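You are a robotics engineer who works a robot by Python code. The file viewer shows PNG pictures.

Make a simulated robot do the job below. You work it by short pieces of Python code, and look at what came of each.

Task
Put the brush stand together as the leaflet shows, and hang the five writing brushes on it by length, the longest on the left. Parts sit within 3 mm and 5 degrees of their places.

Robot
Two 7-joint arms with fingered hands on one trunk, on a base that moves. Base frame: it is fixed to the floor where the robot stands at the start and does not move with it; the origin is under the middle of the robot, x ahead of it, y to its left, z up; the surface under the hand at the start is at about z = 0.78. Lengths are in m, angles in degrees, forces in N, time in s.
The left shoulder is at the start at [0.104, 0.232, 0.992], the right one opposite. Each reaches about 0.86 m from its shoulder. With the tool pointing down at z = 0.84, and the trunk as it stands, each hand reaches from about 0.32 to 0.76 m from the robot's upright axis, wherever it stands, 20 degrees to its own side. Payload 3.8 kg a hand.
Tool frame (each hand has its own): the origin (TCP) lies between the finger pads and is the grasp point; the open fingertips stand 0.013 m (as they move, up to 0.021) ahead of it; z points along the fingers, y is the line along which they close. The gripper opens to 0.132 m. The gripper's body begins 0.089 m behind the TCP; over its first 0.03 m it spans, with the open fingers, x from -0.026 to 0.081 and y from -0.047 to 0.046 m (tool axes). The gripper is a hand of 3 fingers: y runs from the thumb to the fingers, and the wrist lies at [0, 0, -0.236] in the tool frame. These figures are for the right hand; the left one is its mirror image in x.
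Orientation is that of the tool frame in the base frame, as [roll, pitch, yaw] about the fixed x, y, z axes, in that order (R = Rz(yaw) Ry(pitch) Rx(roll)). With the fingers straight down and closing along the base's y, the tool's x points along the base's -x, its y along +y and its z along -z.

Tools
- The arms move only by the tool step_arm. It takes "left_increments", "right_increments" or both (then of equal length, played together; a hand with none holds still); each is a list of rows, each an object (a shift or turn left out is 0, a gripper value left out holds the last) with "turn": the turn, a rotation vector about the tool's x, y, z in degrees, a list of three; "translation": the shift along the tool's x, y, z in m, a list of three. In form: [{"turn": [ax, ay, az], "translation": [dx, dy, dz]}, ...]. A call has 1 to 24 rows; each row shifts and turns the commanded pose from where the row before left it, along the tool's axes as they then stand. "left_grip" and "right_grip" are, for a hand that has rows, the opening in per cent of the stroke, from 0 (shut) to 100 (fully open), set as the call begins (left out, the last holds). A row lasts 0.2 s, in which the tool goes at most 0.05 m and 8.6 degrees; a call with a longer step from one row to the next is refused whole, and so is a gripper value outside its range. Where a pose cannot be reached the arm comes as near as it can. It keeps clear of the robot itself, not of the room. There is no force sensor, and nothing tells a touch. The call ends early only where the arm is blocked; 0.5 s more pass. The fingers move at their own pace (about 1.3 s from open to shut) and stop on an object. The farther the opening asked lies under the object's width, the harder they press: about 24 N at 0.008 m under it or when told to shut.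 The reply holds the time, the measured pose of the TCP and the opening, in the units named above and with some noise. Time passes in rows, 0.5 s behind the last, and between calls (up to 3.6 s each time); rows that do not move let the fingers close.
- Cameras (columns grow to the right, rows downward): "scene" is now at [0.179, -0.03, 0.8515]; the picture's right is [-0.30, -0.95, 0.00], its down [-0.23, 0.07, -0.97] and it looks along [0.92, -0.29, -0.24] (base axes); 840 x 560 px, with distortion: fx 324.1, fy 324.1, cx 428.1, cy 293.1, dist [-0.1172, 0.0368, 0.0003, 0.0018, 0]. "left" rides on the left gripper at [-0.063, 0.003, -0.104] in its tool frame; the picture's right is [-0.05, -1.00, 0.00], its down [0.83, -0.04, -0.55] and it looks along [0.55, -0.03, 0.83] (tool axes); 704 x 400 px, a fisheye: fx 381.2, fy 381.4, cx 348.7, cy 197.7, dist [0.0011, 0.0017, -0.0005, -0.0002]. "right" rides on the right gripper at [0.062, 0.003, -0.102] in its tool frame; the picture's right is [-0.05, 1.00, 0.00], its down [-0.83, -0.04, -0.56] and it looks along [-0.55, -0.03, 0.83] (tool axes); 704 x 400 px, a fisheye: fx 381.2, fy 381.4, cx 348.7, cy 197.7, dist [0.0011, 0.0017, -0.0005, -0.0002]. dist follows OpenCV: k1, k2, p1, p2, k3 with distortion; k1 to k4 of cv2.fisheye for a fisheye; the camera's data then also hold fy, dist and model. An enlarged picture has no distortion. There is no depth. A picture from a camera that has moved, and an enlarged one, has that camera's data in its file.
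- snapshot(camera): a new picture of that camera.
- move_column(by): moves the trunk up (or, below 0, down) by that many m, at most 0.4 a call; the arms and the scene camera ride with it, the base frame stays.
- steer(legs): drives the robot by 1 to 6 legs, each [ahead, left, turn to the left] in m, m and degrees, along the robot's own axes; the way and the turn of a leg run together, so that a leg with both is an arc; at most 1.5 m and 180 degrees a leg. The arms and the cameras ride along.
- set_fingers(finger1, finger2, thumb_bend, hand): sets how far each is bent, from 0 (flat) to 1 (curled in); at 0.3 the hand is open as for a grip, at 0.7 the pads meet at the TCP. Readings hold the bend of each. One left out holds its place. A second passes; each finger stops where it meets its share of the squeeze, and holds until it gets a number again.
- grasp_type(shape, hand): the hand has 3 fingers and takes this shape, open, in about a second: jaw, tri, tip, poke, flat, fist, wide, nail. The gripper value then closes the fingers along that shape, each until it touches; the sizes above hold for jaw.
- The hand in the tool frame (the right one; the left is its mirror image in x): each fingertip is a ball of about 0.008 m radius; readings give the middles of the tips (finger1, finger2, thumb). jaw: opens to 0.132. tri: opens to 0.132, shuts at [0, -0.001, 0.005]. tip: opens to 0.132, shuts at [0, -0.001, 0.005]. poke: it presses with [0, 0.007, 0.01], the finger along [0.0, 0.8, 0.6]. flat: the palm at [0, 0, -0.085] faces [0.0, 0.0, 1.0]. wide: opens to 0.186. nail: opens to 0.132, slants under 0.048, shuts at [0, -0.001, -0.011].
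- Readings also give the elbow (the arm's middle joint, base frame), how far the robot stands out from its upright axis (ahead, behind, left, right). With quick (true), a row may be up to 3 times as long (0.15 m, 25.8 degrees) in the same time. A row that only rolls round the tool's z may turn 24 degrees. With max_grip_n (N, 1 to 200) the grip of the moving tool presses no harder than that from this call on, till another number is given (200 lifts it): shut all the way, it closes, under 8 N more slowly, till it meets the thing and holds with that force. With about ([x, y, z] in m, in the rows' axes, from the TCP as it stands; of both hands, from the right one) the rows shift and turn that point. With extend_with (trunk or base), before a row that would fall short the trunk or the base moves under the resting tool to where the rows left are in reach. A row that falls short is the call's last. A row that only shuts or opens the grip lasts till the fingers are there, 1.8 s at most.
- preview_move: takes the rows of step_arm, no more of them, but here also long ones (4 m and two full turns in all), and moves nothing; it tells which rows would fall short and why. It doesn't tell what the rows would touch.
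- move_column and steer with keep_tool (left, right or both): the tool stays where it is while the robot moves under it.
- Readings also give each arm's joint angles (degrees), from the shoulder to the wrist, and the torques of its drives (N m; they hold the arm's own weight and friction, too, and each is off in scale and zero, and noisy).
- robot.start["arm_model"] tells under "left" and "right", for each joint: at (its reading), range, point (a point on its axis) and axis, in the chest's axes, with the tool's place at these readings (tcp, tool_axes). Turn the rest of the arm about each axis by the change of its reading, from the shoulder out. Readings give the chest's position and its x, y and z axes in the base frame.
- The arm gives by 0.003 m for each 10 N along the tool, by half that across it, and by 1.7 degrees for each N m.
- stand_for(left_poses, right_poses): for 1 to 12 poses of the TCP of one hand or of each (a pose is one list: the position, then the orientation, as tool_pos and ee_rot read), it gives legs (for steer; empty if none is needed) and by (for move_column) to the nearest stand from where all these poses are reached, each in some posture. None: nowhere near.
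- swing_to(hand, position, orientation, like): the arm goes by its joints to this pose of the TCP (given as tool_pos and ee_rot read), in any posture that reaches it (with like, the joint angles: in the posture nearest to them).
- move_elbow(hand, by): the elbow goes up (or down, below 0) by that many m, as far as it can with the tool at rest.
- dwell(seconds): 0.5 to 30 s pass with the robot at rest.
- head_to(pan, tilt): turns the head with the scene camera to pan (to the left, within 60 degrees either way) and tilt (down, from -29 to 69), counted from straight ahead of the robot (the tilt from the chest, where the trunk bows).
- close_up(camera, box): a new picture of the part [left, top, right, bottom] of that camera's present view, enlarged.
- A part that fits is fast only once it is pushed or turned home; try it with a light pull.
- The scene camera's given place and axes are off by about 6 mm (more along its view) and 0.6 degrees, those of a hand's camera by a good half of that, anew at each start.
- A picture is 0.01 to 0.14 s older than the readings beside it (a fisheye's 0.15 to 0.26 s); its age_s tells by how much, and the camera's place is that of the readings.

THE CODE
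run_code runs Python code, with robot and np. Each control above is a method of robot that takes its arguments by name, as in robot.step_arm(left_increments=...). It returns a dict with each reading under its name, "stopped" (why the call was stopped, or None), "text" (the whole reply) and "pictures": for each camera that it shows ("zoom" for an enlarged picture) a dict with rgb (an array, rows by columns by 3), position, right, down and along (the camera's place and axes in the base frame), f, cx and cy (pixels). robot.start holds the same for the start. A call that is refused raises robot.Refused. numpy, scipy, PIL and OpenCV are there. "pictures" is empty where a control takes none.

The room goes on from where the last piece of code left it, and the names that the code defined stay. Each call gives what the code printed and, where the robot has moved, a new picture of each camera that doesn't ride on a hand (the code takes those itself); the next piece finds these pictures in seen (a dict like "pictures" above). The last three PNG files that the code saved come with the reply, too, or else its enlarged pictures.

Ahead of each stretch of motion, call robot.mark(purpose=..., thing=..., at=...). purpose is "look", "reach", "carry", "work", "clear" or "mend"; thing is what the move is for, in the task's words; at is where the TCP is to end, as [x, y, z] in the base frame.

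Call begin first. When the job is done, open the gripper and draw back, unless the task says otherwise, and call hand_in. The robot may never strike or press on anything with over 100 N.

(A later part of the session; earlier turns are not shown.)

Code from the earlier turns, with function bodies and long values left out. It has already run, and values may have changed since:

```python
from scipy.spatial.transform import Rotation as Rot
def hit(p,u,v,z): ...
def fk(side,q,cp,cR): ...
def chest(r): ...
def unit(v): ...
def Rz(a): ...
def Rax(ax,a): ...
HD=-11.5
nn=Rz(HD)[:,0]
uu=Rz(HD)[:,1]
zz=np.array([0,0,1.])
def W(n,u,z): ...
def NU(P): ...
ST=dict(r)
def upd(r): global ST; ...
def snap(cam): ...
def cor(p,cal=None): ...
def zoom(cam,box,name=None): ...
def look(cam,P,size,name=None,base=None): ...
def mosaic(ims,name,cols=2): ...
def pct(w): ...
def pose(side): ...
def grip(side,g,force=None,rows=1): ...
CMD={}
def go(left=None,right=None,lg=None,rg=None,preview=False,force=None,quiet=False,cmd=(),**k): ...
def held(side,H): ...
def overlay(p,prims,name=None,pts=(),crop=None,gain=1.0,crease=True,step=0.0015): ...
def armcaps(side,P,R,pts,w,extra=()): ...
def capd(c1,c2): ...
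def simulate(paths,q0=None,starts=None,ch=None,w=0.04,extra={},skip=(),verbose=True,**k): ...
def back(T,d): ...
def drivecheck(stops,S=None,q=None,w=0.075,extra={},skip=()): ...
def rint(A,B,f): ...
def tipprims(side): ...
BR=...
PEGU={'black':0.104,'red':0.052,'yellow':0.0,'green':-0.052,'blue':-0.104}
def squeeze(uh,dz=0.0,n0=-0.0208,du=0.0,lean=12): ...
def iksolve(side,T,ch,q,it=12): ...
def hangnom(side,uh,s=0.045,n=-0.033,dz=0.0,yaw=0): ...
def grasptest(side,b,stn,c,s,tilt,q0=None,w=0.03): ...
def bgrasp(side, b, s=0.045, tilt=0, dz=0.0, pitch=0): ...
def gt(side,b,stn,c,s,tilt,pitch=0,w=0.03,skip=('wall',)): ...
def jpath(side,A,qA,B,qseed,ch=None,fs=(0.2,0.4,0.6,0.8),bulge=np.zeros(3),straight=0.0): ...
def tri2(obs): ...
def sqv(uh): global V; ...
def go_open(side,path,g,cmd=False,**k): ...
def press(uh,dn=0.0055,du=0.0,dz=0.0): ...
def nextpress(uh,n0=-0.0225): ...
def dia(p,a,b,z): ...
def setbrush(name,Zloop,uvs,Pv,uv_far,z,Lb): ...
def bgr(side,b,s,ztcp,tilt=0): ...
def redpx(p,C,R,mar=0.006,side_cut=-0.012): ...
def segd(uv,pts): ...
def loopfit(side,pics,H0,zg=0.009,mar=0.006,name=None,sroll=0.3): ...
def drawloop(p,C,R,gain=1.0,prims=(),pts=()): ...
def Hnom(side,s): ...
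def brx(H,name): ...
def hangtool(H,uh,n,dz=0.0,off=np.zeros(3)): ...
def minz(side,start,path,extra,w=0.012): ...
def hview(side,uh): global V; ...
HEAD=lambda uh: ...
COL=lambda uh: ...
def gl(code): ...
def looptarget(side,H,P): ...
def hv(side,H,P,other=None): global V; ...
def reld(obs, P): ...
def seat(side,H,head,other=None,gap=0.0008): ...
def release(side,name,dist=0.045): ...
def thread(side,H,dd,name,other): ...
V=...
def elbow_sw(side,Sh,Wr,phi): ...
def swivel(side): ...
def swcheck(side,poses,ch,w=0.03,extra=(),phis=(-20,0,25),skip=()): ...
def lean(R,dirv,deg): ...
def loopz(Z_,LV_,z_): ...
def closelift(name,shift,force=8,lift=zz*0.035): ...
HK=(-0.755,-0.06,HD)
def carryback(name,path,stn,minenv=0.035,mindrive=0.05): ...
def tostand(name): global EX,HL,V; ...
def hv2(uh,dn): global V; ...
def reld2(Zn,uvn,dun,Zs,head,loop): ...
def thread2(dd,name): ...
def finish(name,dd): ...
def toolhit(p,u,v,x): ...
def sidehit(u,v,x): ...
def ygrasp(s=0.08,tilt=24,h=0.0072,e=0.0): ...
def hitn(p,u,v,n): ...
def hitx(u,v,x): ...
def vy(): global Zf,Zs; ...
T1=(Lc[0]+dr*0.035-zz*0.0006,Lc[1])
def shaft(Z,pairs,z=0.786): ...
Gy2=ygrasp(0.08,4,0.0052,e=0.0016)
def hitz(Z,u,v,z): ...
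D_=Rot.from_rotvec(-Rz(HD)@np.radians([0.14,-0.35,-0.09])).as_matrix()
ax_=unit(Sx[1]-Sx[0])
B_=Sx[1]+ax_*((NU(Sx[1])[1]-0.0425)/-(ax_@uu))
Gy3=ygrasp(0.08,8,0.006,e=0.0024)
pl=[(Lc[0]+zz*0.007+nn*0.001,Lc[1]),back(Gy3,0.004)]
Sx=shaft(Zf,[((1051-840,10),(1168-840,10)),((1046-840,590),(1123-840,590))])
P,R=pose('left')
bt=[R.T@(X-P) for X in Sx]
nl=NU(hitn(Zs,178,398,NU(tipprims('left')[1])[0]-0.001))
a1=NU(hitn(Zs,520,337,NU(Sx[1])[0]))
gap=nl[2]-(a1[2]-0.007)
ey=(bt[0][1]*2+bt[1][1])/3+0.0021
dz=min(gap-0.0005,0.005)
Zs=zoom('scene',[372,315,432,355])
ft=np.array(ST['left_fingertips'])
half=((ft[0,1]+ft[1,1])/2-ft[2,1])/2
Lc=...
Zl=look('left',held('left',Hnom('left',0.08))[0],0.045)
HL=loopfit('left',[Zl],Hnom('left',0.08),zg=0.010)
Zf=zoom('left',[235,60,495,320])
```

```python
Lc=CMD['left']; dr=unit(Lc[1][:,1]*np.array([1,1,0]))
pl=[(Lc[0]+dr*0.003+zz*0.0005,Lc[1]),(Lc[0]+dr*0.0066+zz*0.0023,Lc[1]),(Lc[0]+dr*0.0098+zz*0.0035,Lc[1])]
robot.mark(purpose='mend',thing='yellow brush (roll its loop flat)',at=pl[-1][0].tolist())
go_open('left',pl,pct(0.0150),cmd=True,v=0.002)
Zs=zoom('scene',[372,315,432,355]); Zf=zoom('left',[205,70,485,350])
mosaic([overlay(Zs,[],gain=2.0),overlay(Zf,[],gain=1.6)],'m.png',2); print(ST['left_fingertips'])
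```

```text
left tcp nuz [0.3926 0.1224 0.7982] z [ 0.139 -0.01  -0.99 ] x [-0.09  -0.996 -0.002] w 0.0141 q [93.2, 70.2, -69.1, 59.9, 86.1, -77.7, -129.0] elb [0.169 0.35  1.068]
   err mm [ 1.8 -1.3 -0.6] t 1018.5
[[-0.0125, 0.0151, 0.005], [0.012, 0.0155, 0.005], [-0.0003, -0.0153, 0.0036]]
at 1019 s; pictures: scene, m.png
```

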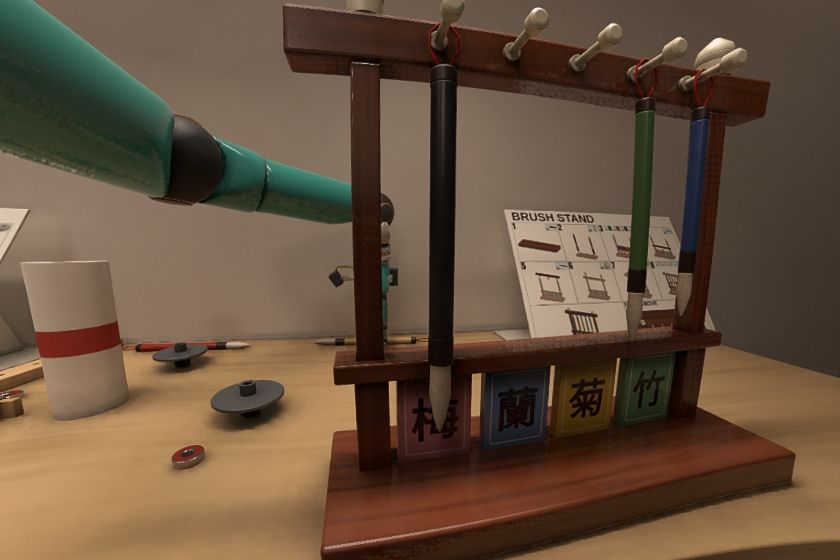

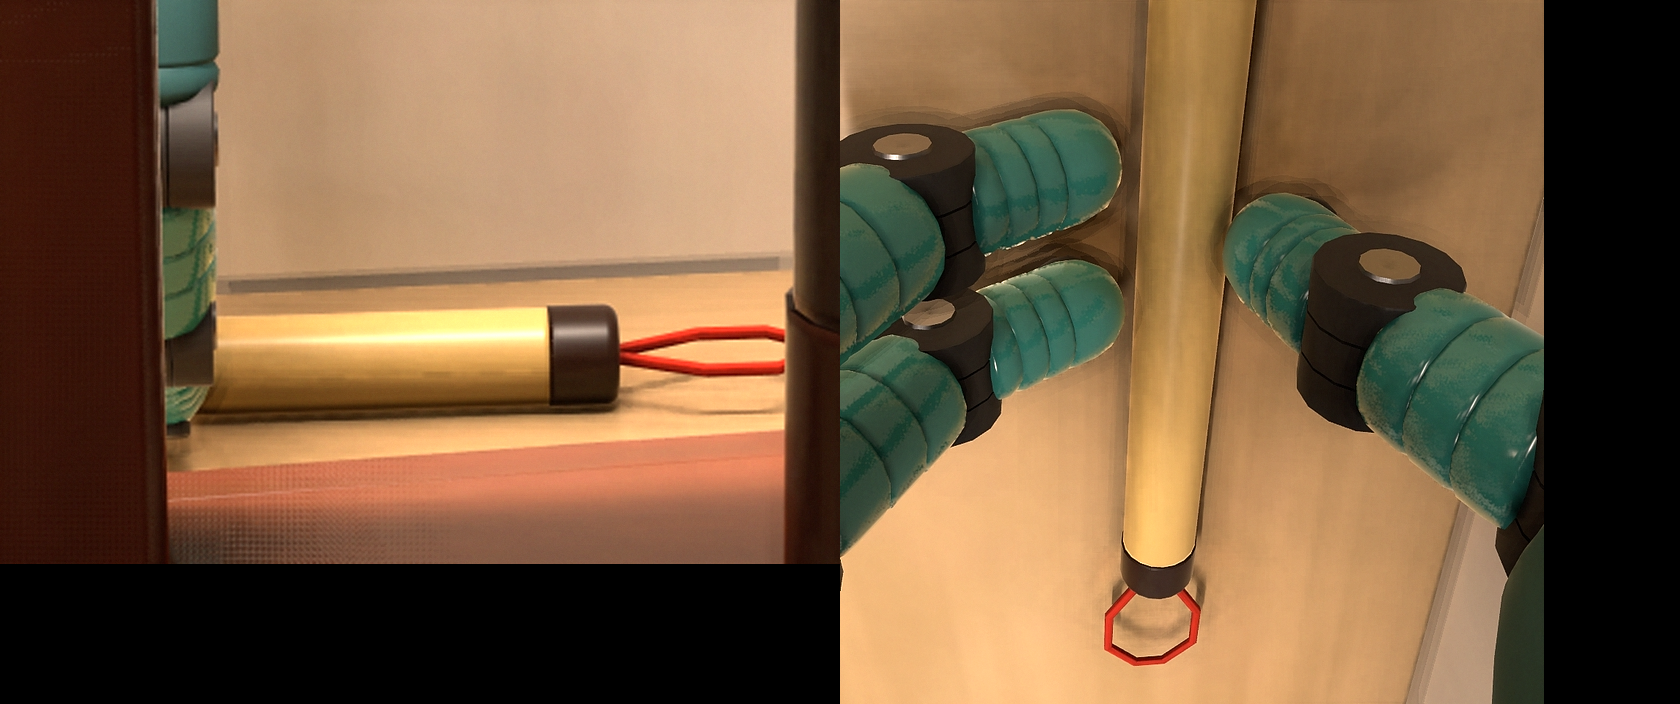

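```python
Sx=shaft(Zf,[((1148-840,10),(1255-840,10)),((1124-840,530),(1197-840,530))]); P,R=pose('left')
Ed=[hit(cor(Zf),*p,0.779) for p in [(1541-840,205),(1410-840,690)]]; print('edge',[NU(p).round(4) for p in Ed])
bt=[R.T@(X-P) for X in Sx]; print((np.array(bt)*1e3).round(1))
Cb=(2*Sx[0]+Sx[1])/3; wg=NU(Ed[0])[0]+0.06*(NU(Cb)[1]-NU(Ed[0])[1])-NU(Cb)[0]; print('wall gap',wg)
nl=NU(hitn(Zs,177,437,NU(tipprims('left')[1])[0]-0.001)); a1=NU(hitn(Zs,520,357,NU(Sx[1])[0])); gap=nl[2]-(a1[2]-0.007); print('nail gap',gap)
# present brush centre relative to the commanded pose
Lc=CMD['left']; by=(2*bt[0][1]+bt[1][1])/3; bz=(0.0150+gap+0.0155*0.139-0.007)/0.99; print(by,bz)
Cb=Lc[0]+Lc[1]@np.array([0,by,bz]); Rn=Rax(Lc[1][:,0],6.5)@Lc[1]
if Rn[2,2]>Lc[1][2,2]: Rn=Rax(Lc[1][:,0],-6.5)@Lc[1]
Tn=(Cb-Rn@np.array([0,-0.0021,0.0150+0.0004+0.0005-0.007]),Rn); print(NU(Tn[0]).round(4),(Rz(-HD)@Rn[:,2]).round(3))
mid=(Cb-Rn@np.array([0,-0.0021,bz]),Rn)
s=simulate({'left':[mid,Tn]},w=0.018,skip=('wall',))
if wg>0.0595 and s['err']<0.001:
    robot.mark(purpose='reach',thing='yellow brush',at=Tn[0].tolist())
    go(left=[mid,Tn],lg=pct(0.018),cmd=True,v=0.003,w=2.5)
    Zs=zoom('scene',[372,315,432,355]); Zf=zoom('left',[205,70,485,350])
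    mosaic([overlay(Zs,[],gain=2.0),overlay(Zf,[],gain=1.6)],'m.png',2); print(ST['left_fingertips'])
```

```text
centre [0.4013 0.1517 0.786 ] dia 0.0141
centre [0.3898 0.0542 0.786 ] dia 0.0141
edge [array([0.4592, 0.1135, 0.779 ]), array([ 0.4507, -0.0258,  0.779 ])]
[[-30.   -4.3  13. ]
 [ 68.1  -1.6  12.4]]
wall gap 0.06207316071818664
nail gap 0.002853063364550712
-0.0033800161985803674 0.013138952893485567
[0.3937 0.1234 0.7951] [ 0.026 -0.002 -1.   ]
n 3 ikerr 0.0002 env (np.float64(0.075), 'left', 'upper', 'tbeam', 2) self (np.float64(0.348), 'upper', 'upper', 2) margin {'left': (32, 6)} {'left': ([95.0, 65.0, -69.0, 47.0, 91.0, -83.0, -138.0], [0.16, 0.32, 1.06])}
left tcp nuz [0.3946 0.1232 0.7955] z [ 0.023 -0.006 -1.   ] x [-0.09  -0.996  0.004] w 0.0178 q [94.9, 64.2, -68.0, 45.2, 90.3, -83.1, -138.7] elb [0.164 0.317 1.059]
   err mm [ 0.9 -0.2  0.5] deg [-0.19  0.18 -0.09] tq [14.61, 7.93, 4.17, 0.18, 0.01, 0.17, 0.04] t 1019.8
[[-0.0121, 0.0169, 0.0043], [0.0119, 0.0172, 0.0046], [0.0001, -0.0179, 0.004]]
at 1020 s; pictures: scene, m.png
```

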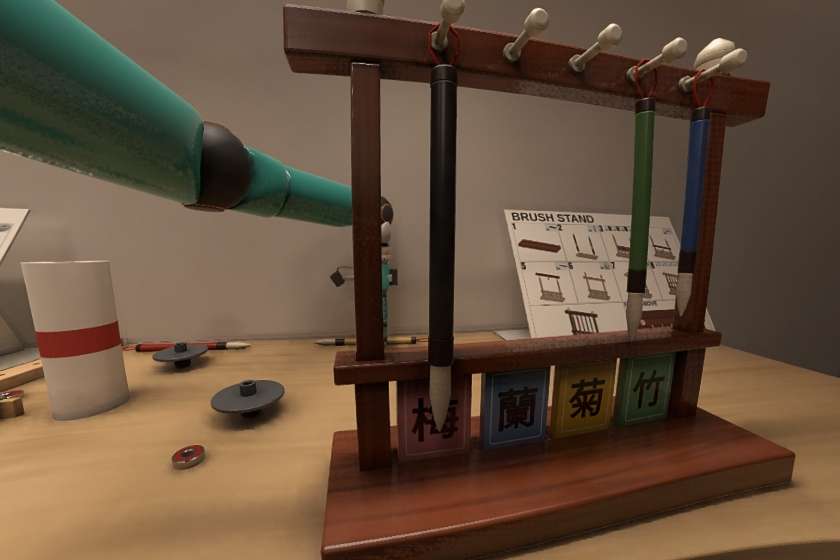

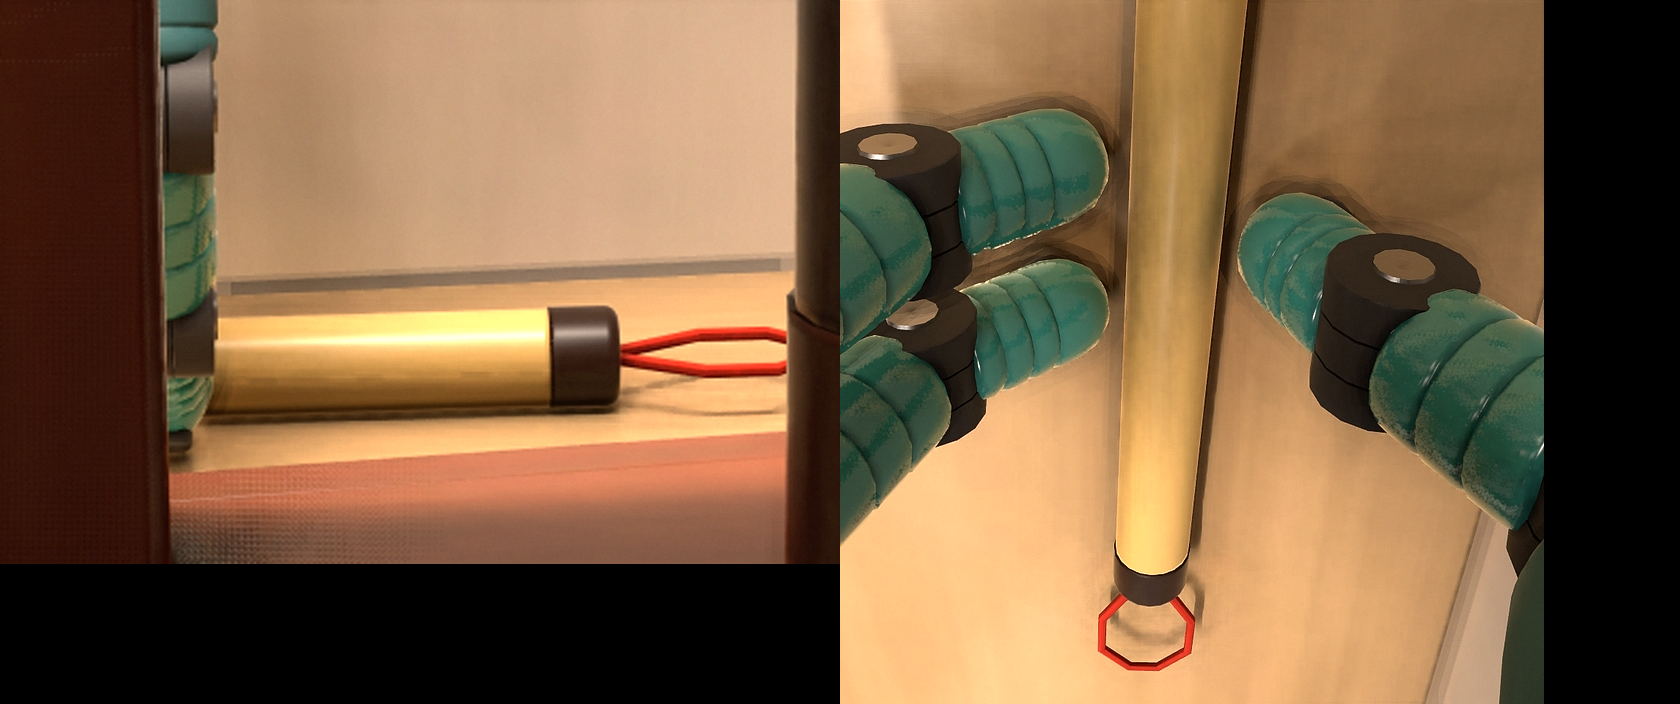

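```python
closelift('yellow',-zz*0.0006,force=8,lift=zz*0.035-nn*0.015)
Zl=look('left',held('left',Hnom('left',0.08))[0],0.045); HL=loopfit('left',[Zl],Hnom('left',0.08),zg=0.008); EX={'left':brx(HL,'yellow')}
Zf=zoom('left',[205,70,485,350]); mosaic([drawloop(Zl,*held('left',HL),gain=1.4),overlay(Zf,[],gain=1.6)],'m.png',2)
```

```text
left width 0.0097 [[-0.0117, 0.0132, 0.0045], [0.012, 0.0143, 0.0048], [0.0001, -0.0117, 0.0044]] [0.67, 0.67, 0.68]
left tcp nuz [0.3806 0.1237 0.8288] z [ 0.024 -0.005 -1.   ] x [-0.089 -0.996  0.003] w 0.0084 q [96.1, 68.8, -66.8, 54.1, 90.3, -86.3, -133.7] elb [0.165 0.335 1.076]
   err mm [ 1.9  0.3 -0.7] deg [-0.15  0.11 -0.09] tq [15.54, 7.92, 5.13, -0.16, 0.07, -0.08, -0.01] t 1023.1
[[-0.0117, 0.0132, 0.0045], [0.0116, 0.0139, 0.0061], [0.0001, -0.0117, 0.0044]]
left n [503] loop in tool mm [94.19  0.15  8.27] axis y,z deg [0.17 0.37] roll deg 1.7 rms 1.07 [-0.1 -0.3  0.2  0.1]
at 1023 s; pictures: scene, m.png
```

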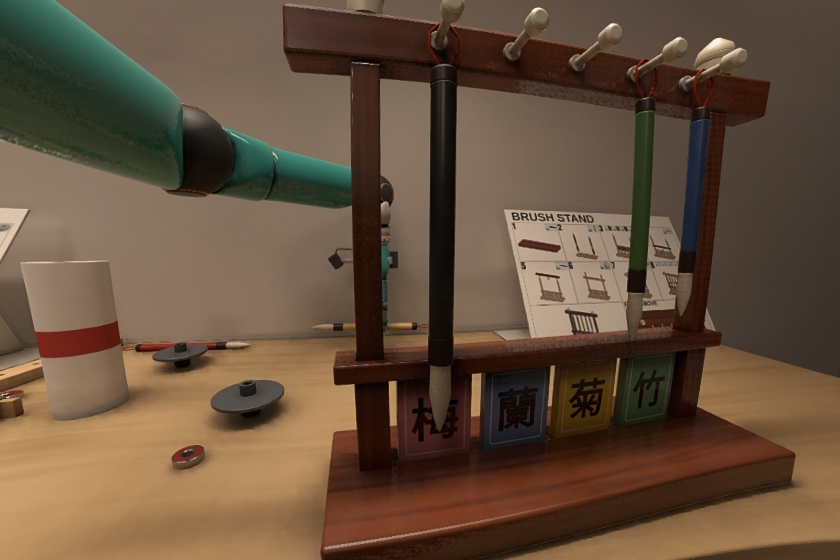

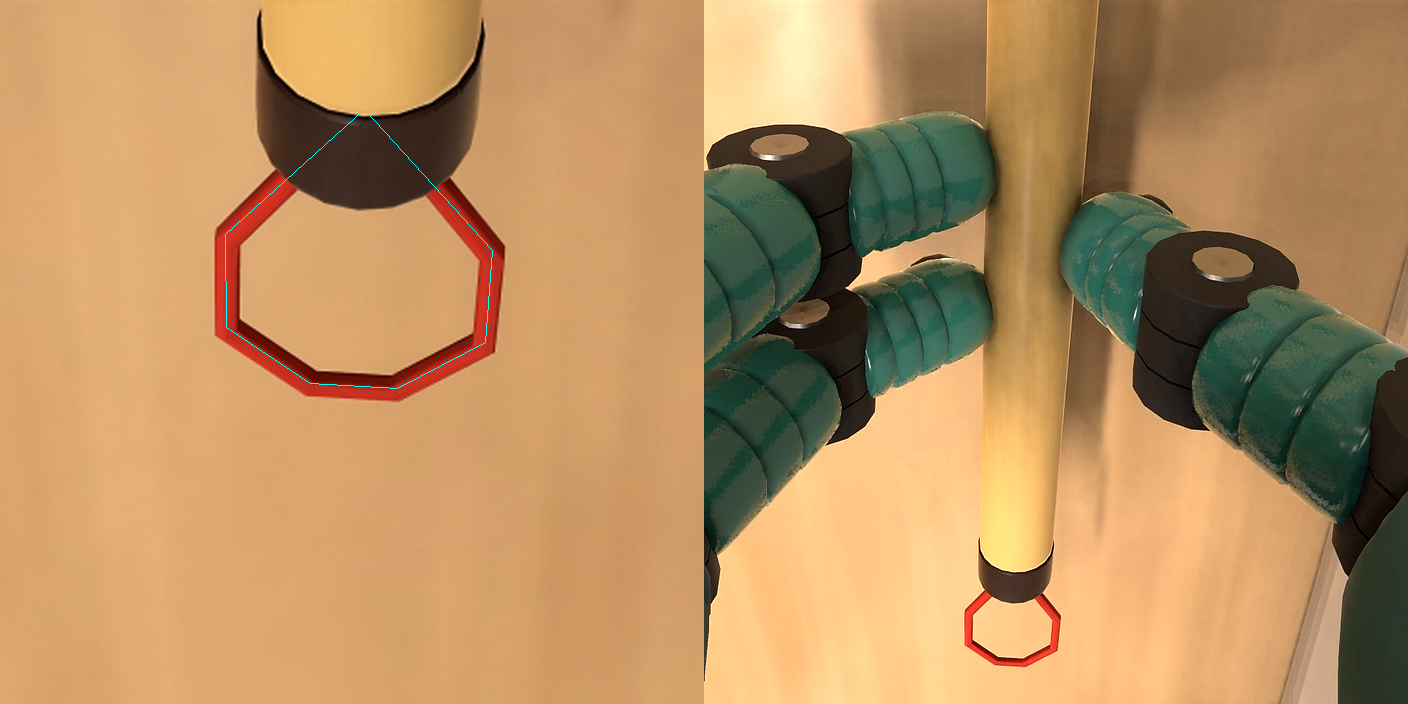

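```python
Zr=zoom('scene',[110,315,260,385],'r.png')
Lc=CMD['left']; R0=bgrasp('left','yellow')[1]
for P_,yaw,ln in [((0.27,0.215,1.0),55,20),((0.27,0.24,1.0),55,20),((0.27,0.24,1.0),40,20),((0.26,0.25,1.0),55,25)]:
    Te=(W(*P_),lean(Rz(yaw)@R0,unit(nn*0.8-uu*0.6),ln))
    path=[(W(0.34,0.15,0.90),rint(Lc[1],Te[1],0.35)),Te]
    s=simulate({'left':path},w=0.012,extra=EX,skip=('wall',))
    print('  wall',simulate({'left':path},w=0.012,extra=EX,verbose=False)['env'])
    drivecheck([HK],S={'left':Te,'right':pose('right')},q=s['q'],w={'left':0.012,'right':0.075},extra=EX)
```

```text
n 10 ikerr 0.0001 env (np.float64(0.084), 'left', 'upper', 'roll', 1) self (np.float64(0.347), 'upper', 'upper', 0) margin {'left': (29, 6)} {'left': ([96.0, 111.0, -56.0, 111.0, 99.0, -80.0, -57.0], [0.09, 0.54, 1.18])}
  wall (np.float64(0.027), 'left', 'thc', 'wall', 0)
drive [[-0.238, -0.431, 44.27]] (np.float64(0.091), 'left:palm', 'tbeam', 1, 10)
n 10 ikerr 0.0002 env (np.float64(0.084), 'left', 'upper', 'roll', 1) self (np.float64(0.347), 'upper', 'upper', 0) margin {'left': (29, 6)} {'left': ([94.0, 116.0, -57.0, 113.0, 102.0, -77.0, -61.0], [0.07, 0.55, 1.19])}
  wall (np.float64(0.027), 'left', 'thc', 'wall', 0)
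drive [[-0.238, -0.431, 44.27]] (np.float64(0.111), 'left:thc', 'roll', 1, 7)
n 8 ikerr 0.0 env (np.float64(0.084), 'left', 'upper', 'roll', 1) self (np.float64(0.347), 'upper', 'upper', 0) margin {'left': (29, 6)} {'left': ([94.0, 116.0, -57.0, 113.0, 102.0, -77.0, -76.0], [0.07, 0.55, 1.19])}
  wall (np.float64(0.03), 'left', 'thc', 'wall', 0)
drive [[-0.238, -0.431, 44.27]] (np.float64(0.082), 'left:brush', 'roll', 1, 3)
n 10 ikerr 0.0 env (np.float64(0.082), 'left', 'upper', 'roll', 1) self (np.float64(0.347), 'upper', 'upper', 0) margin {'left': (24, 2)} {'left': ([92.0, 123.0, -57.0, 119.0, 101.0, -68.0, -60.0], [0.04, 0.58, 1.2])}
  wall (np.float64(0.028), 'left', 'thc', 'wall', 0)
drive [[-0.238, -0.431, 44.27]] (np.float64(0.108), 'left:brush', 'roll', 1, 2)
at 1023 s; pictures: r.png
```

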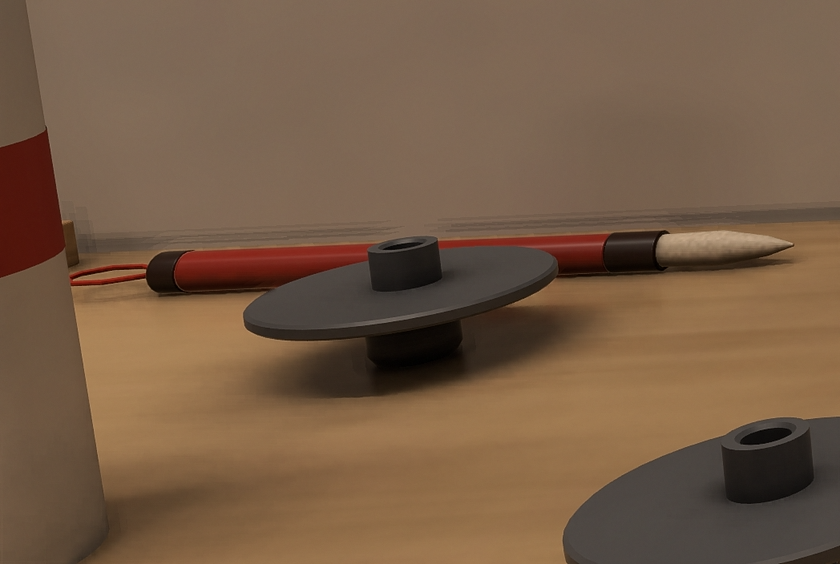

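```python
Te=(W(0.27,0.235,1.0),lean(Rz(55)@R0,unit(nn*0.8-uu*0.6),20))
path=[(W(0.34,0.15,0.90),rint(Lc[1],Te[1],0.35)),Te]
carryback('yellow',path,HK)
print(ST['left_fingertips'])
tostand('yellow')
```

```text
n 10 ikerr 0.0002 env (np.float64(0.084), 'left', 'upper', 'roll', 1) self (np.float64(0.347), 'upper', 'upper', 0) margin {'left': (29, 6)} {'left': ([94.0, 115.0, -57.0, 112.0, 101.0, -77.0, -60.0], [0.07, 0.55, 1.19])}
left tcp nuz [0.2687 0.2324 0.9993] z [ 0.27  -0.203 -0.941] x [ 0.718 -0.609  0.338] w 0.0089 q [96.9, 114.6, -57.9, 111.9, 100.8, -78.7, -59.8] elb [0.079 0.548 1.187]
   err mm [-1.3 -2.6 -0.7] deg [ 0.14  0.19 -0.08] tq [5.84, 5.99, 6.37, -1.67, -0.25, 0.36, 0.03] t 1025.5
drive [[-0.238, -0.431, 44.27]] (np.float64(0.105), 'left:palm', 'tbeam', 1, 9)
base [-0.7579 -0.0606] -11.0
[[-0.0117, 0.0132, 0.0045], [0.0117, 0.0127, 0.005], [0.0001, -0.0117, 0.0044]]
left n [510] loop in tool mm [83.38 -1.9   0.04] axis y,z deg [-2.29 -3.77] roll deg -13.4 rms 3.12 [ 1.4 -2.1 -2.4 -0.9]
left from [ 97. 115. -58. 112. 101. -78. -60.] to [ 103.   40.  -73.  111.   -4. -106.   -1.] 0.0
n 14 ikerr 0.0001 env (np.float64(0.034), 'left', 'f2b', 'hung_green', 13) self (np.float64(0.201), 'fore1', 'fore1', 12) margin {'left': (8, 6)} {'left': ([108.0, 40.0, -78.0, 102.0, 1.0, -99.0, 3.0], [-0.35, 0.24, 1.07])}
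(np.float64(0.856), 'brush', array([-0.23,  0.21,  0.86]))
left tcp nuz [-0.0704 -0.0003  1.0243] z [ 0.97   0.235 -0.066] x [ 0.075 -0.028  0.997] w 0.0085 q [107.2, 39.6, -76.1, 101.9, 0.0, -99.1, 1.5] elb [-0.351  0.237  1.059]
   err mm [ 1.3 -0.4  1.5] deg [0.26 0.09 0.06] tq [16.0, 4.61, 6.73, 0.36, -0.92, 0.01, 0.0] t 1035.0
at 1035 s; pictures: scene, m.png
```

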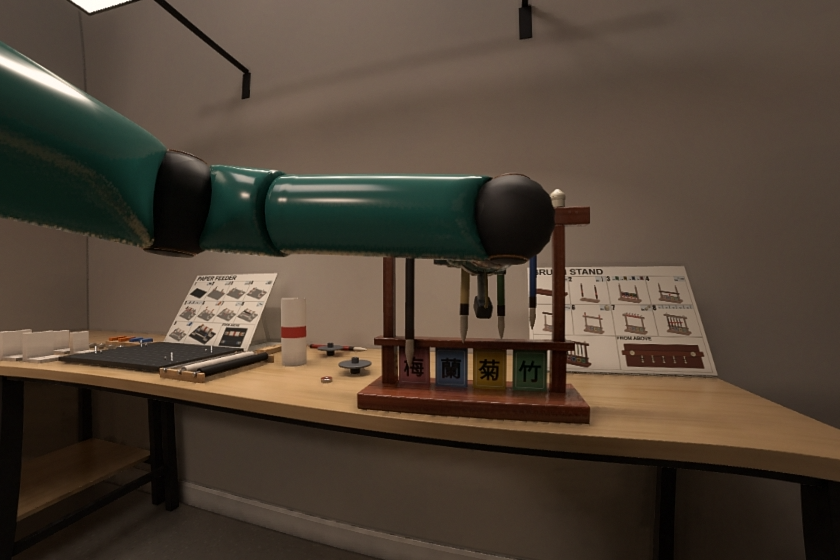

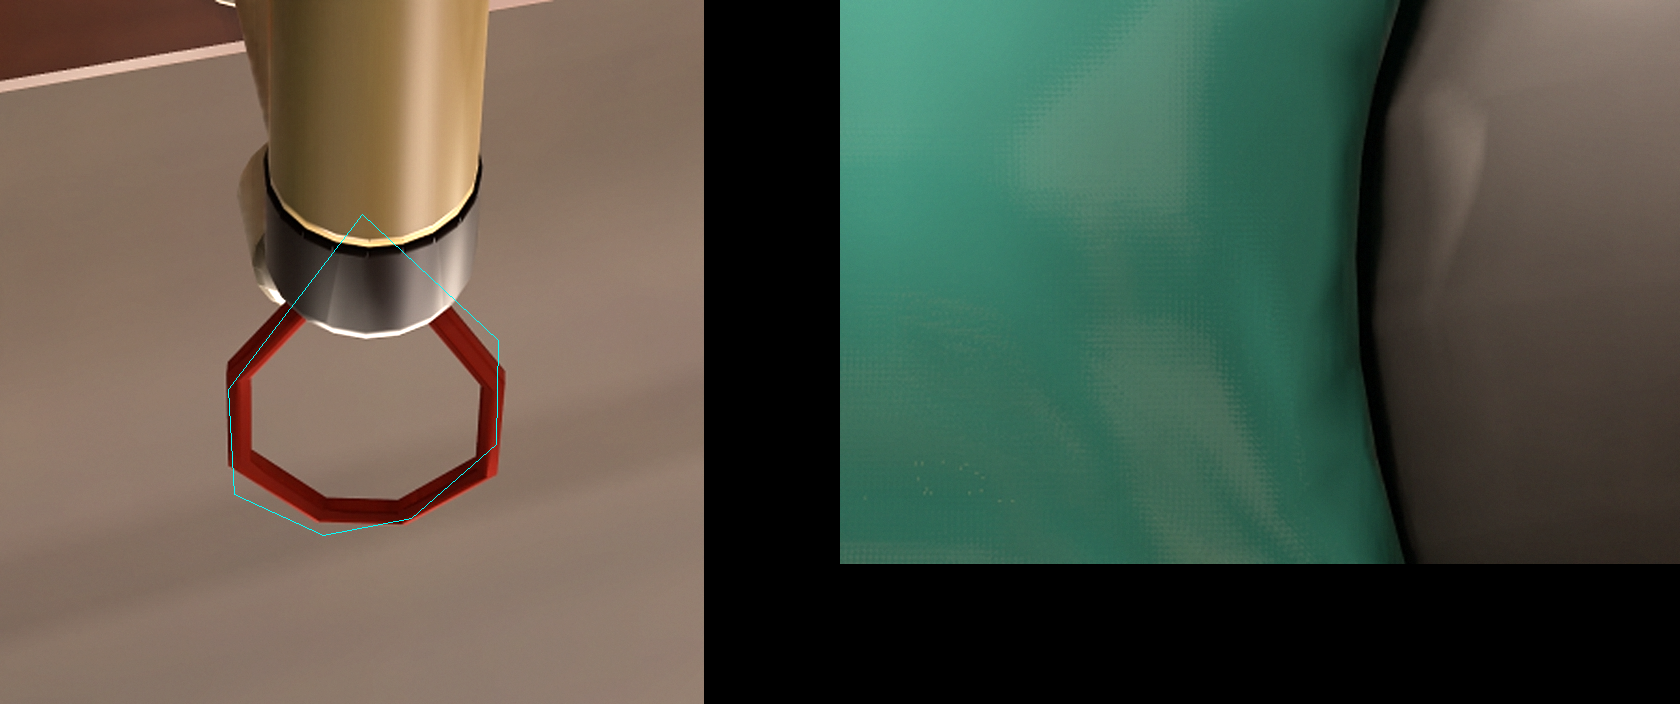

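```python
HL=loopfit('left',[V[0]],Hnom('left',0.076),zg=0.008); EX={'left':brx(HL,'yellow')}
Ls=hangtool(HL,0.0,-0.066,0.0); print(NU(Ls[0]).round(4),(Rz(-HD)@Ls[1][:,2]).round(3))
s=simulate({'left':[Ls]},w=0.012,extra=EX,skip=('peg0',))
cam=cor(V[1])['position']; print('cam',NU(cam))
pts=fk('left',s['q']['left'],*chest(ST))[2]
for tgt in (HEAD(0.0),Ls[0]+Ls[1]@HL[0]-zz*0.008):
    print(capd(armcaps('left',*Ls,pts,0.012),[('los',cam,tgt,0.0)]))
Pl=snap('left'); im=drawloop(V[0],*held('left',HL),gain=1.4)
mosaic([im,overlay(Pl,[],gain=1.3,pts=[HEAD(u_) for u_ in (-0.104,-0.052,0,0.052,0.104)])],'m.png',2)
```

```text
left n [503] loop in tool mm [94.37 -1.86  8.04] axis y,z deg [-0.81  0.24] roll deg -0.6 rms 1.08 [-0.5 -0.3  0.1 -0. ]
[-0.0736 -0.0006  1.0116] [1.    0.01  0.004]
n 4 ikerr 0.0 env (np.float64(0.031), 'left', 'loop', 'tbeam', 0) self (np.float64(0.213), 'fore1', 'fore1', 0) margin {'left': (19, 6)} {'left': ([103.0, 48.0, -79.0, 110.0, -8.0, -86.0, 6.0], [-0.37, 0.29, 1.05])}
cam [-0.5766 -0.0426  0.9803]
(np.float64(-0.009942602704459853), 'fore1', 'los')
(np.float64(-0.01172834315152537), 'fore1', 'los')
at 1035 s; pictures: m.png
```

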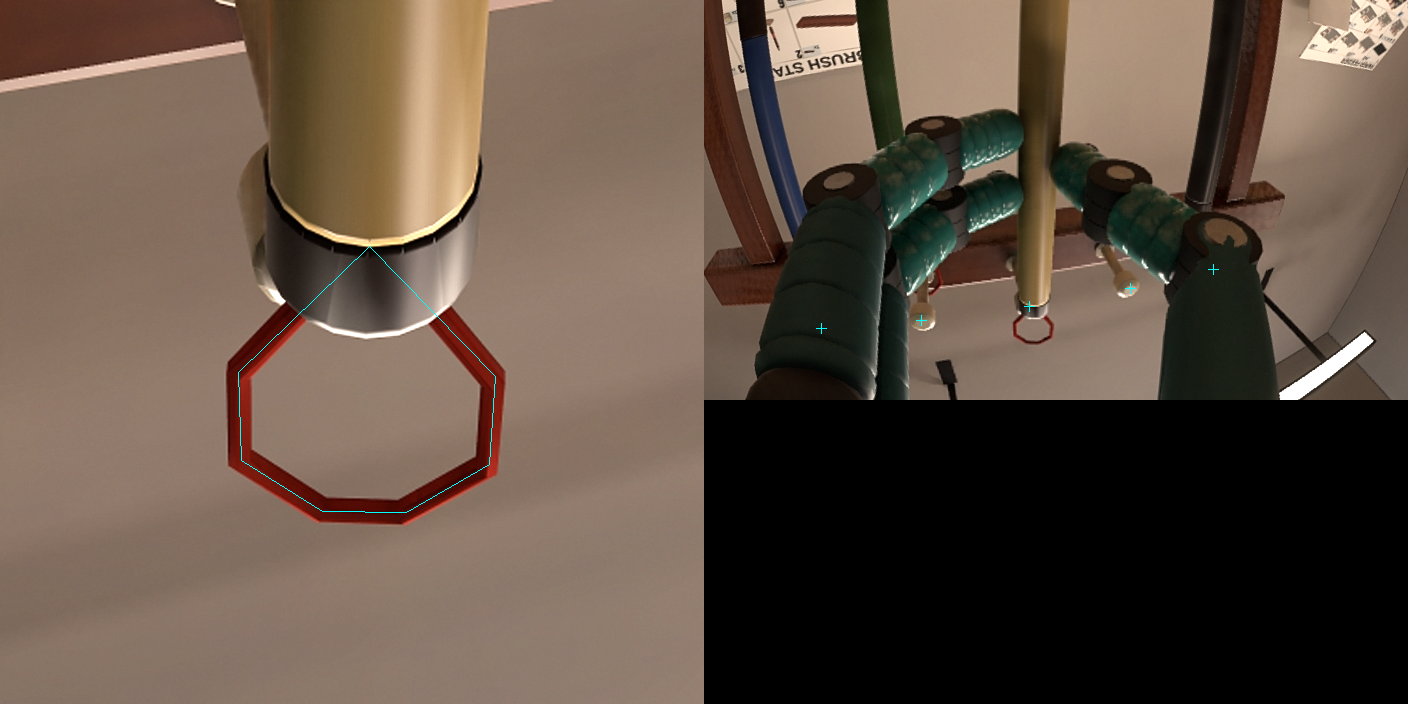

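```python
go(left=[Ls],v=0.02,w=5.0)
upd(robot.head_to(pan=-20.0,tilt=-10.0))
Zl=look('left',held('left',HL)[0],0.045); HL=loopfit('left',[Zl],HL,zg=0.008); EX={'left':brx(HL,'yellow')}
Za=look('left',HEAD(0.052),0.035); Zb=look('left',HEAD(-0.052),0.035); Zs=look('scene',HEAD(0.0)-nn*0.008-zz*0.004,0.07)
mosaic([overlay(Za,[],gain=1.4,pts=[HEAD(0.052)]),overlay(Zb,[],gain=1.4,pts=[HEAD(-0.052)]),drawloop(Zl,*held('left',HL),gain=1.4),overlay(Zs,[],gain=1.7,pts=[HEAD(0.0),held('left',HL)[0]])],'m.png',2); print(Za['rgb'].shape,Zb['rgb'].shape,Zs['rgb'].shape)
```

```text
left tcp nuz [-0.0729 -0.0005  1.0105] z [1.    0.006 0.005] x [-0.005 -0.011  1.   ] w 0.0085 q [102.5, 48.1, -78.1, 109.6, -8.4, -85.1, 6.4] elb [-0.365  0.289  1.05 ]
   err mm [ 0.7  0.1 -1. ] deg [-0.2  -0.04 -0.22] tq [15.59, 4.35, 6.91, 0.85, -0.88, -0.03, -0.03] t 1036.4
left n [508] loop in tool mm [94.07 -1.92  7.94] axis y,z deg [-0.93  0.02] roll deg 0.1 rms 1.04 [-0.4 -0.1 -0.1  0. ]
(704, 704, 3) (704, 704, 3) (564, 840, 3)
at 1038 s; pictures: scene, m.png
```

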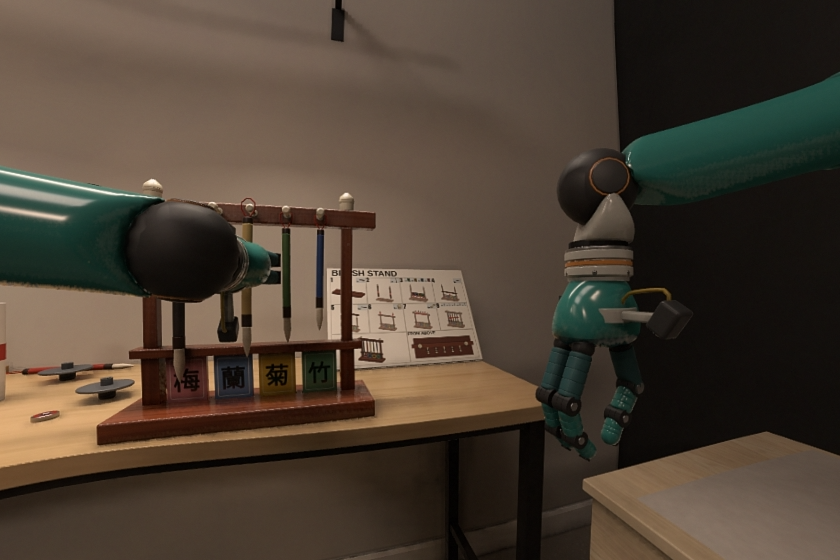

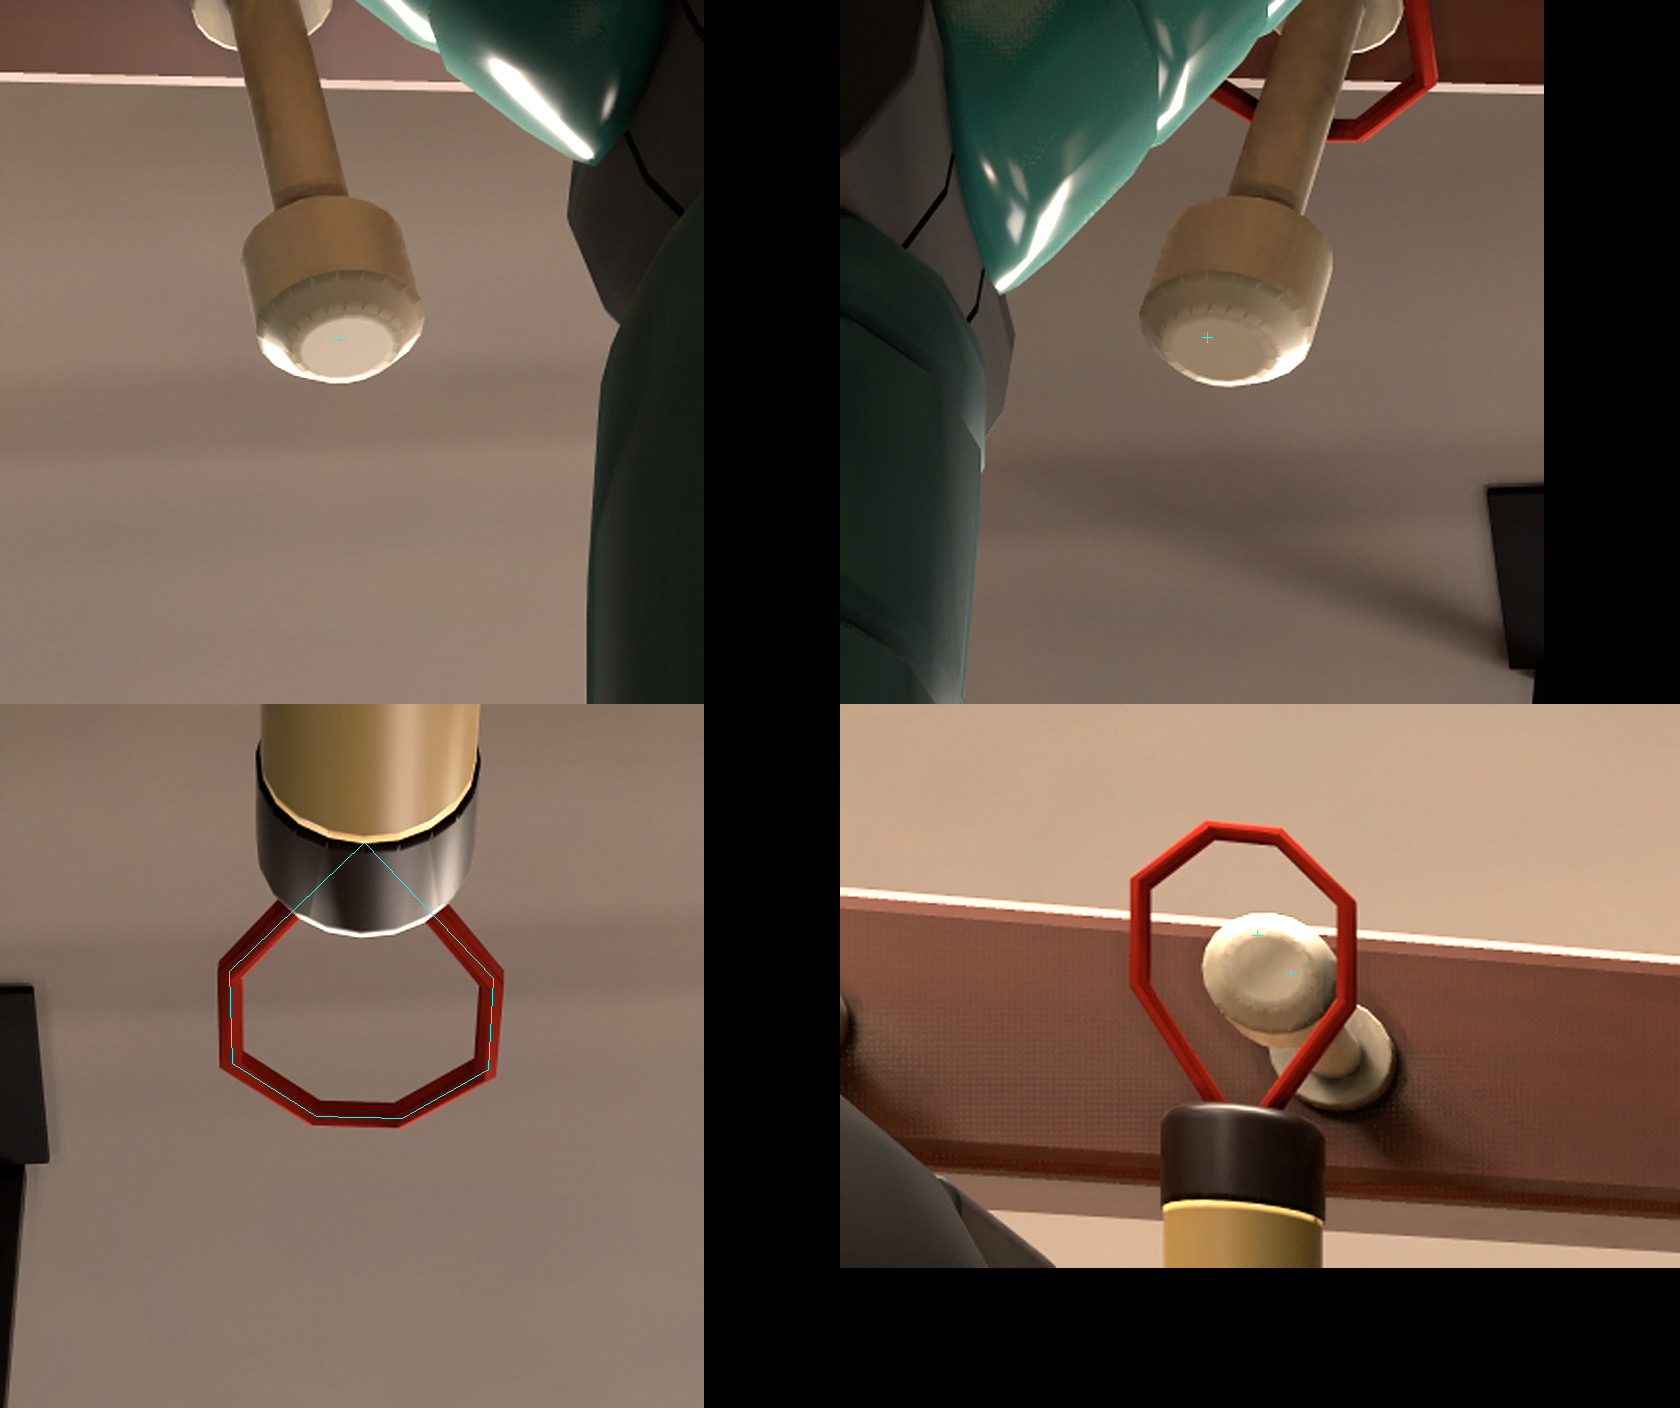

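```python
d1=reld2(Za,(347,346),0.052,Zs,(416,260),(403.5,229.6)); d2=reld2(Zb,(382,349),-0.052,Zs,(416,260),(403.5,229.6))
dd=(d1+d2)/2
if np.linalg.norm(d1-d2)<0.003: thread2(dd,'yellow')
```

```text
head - loop nuz mm [14.94  1.08  0.76] res mm [ 0.79 -0.08  0.56 -0.15]
head - loop nuz mm [13.66  1.13  0.18] res mm [0.29 0.21 0.2  0.14]
brush centre at rail height [-0.0283  0.0003  0.887 ]
left tcp nuz [-0.0373  0.0007  1.0062] z [1.    0.005 0.006] x [-0.006 -0.01   1.   ] w 0.0085 q [102.9, 46.5, -78.4, 101.3, -8.6, -78.3, 7.5] elb [-0.365  0.281  1.05 ]
   err mm [ 0.   0.2 -0.3] deg [-0.22 -0.1  -0.31] tq [16.24, 4.15, 6.7, 0.36, -0.98, -0.15, 0.01] t 1040.0
at 1040 s; pictures: scene, m.png
```

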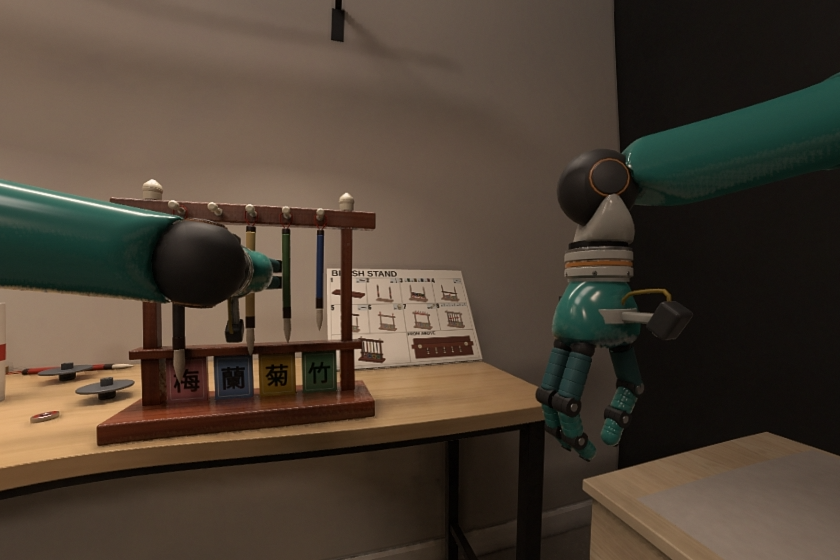

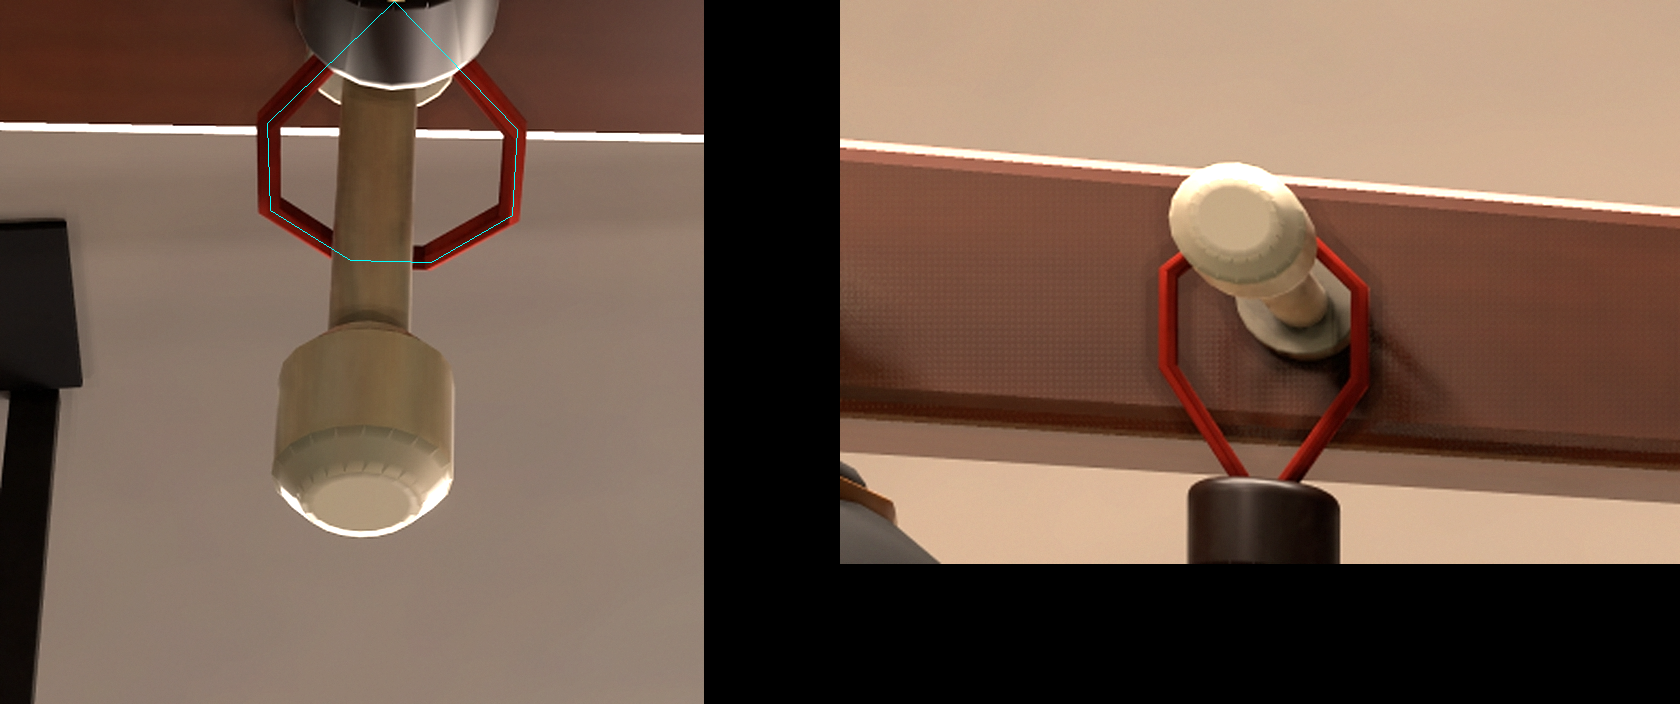

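```python
dd=reld([(V[0],(364,501),(391.6,178.2)),(V[1],(394,211),(424.2,317.7))],held('left',HL)[0])
dn,du,dz=Rz(-HD)@dd
if -0.025<dn<-0.019 and abs(du)<0.0025 and 0.003<dz<0.0075: finish('yellow',dd)
```

```text
head - loop nuz mm [-20.93  -0.94   6.21] res px [1.4 0.4 1.9 0.3]
left width 0.0256 [[-0.0116, 0.0206, 0.0052], [0.0119, 0.0219, 0.0047], [-0.0006, -0.0223, 0.0046]] [0.62, 0.62, 0.63]
left tcp nuz [-0.0823  0.0014  1.005 ] z [1.    0.004 0.003] x [-0.003 -0.011  1.   ] w 0.0262 q [102.4, 48.5, -79.1, 111.4, -8.9, -86.6, 7.2] elb [-0.369  0.291  1.046]
   err mm [ 0.   0.9 -1.6] deg [-0.2   0.05 -0.34] tq [15.74, 4.22, 6.69, 0.49, -0.87, -0.12, -0.02] t 1043.1
at 1043 s; pictures: scene, m.png
```

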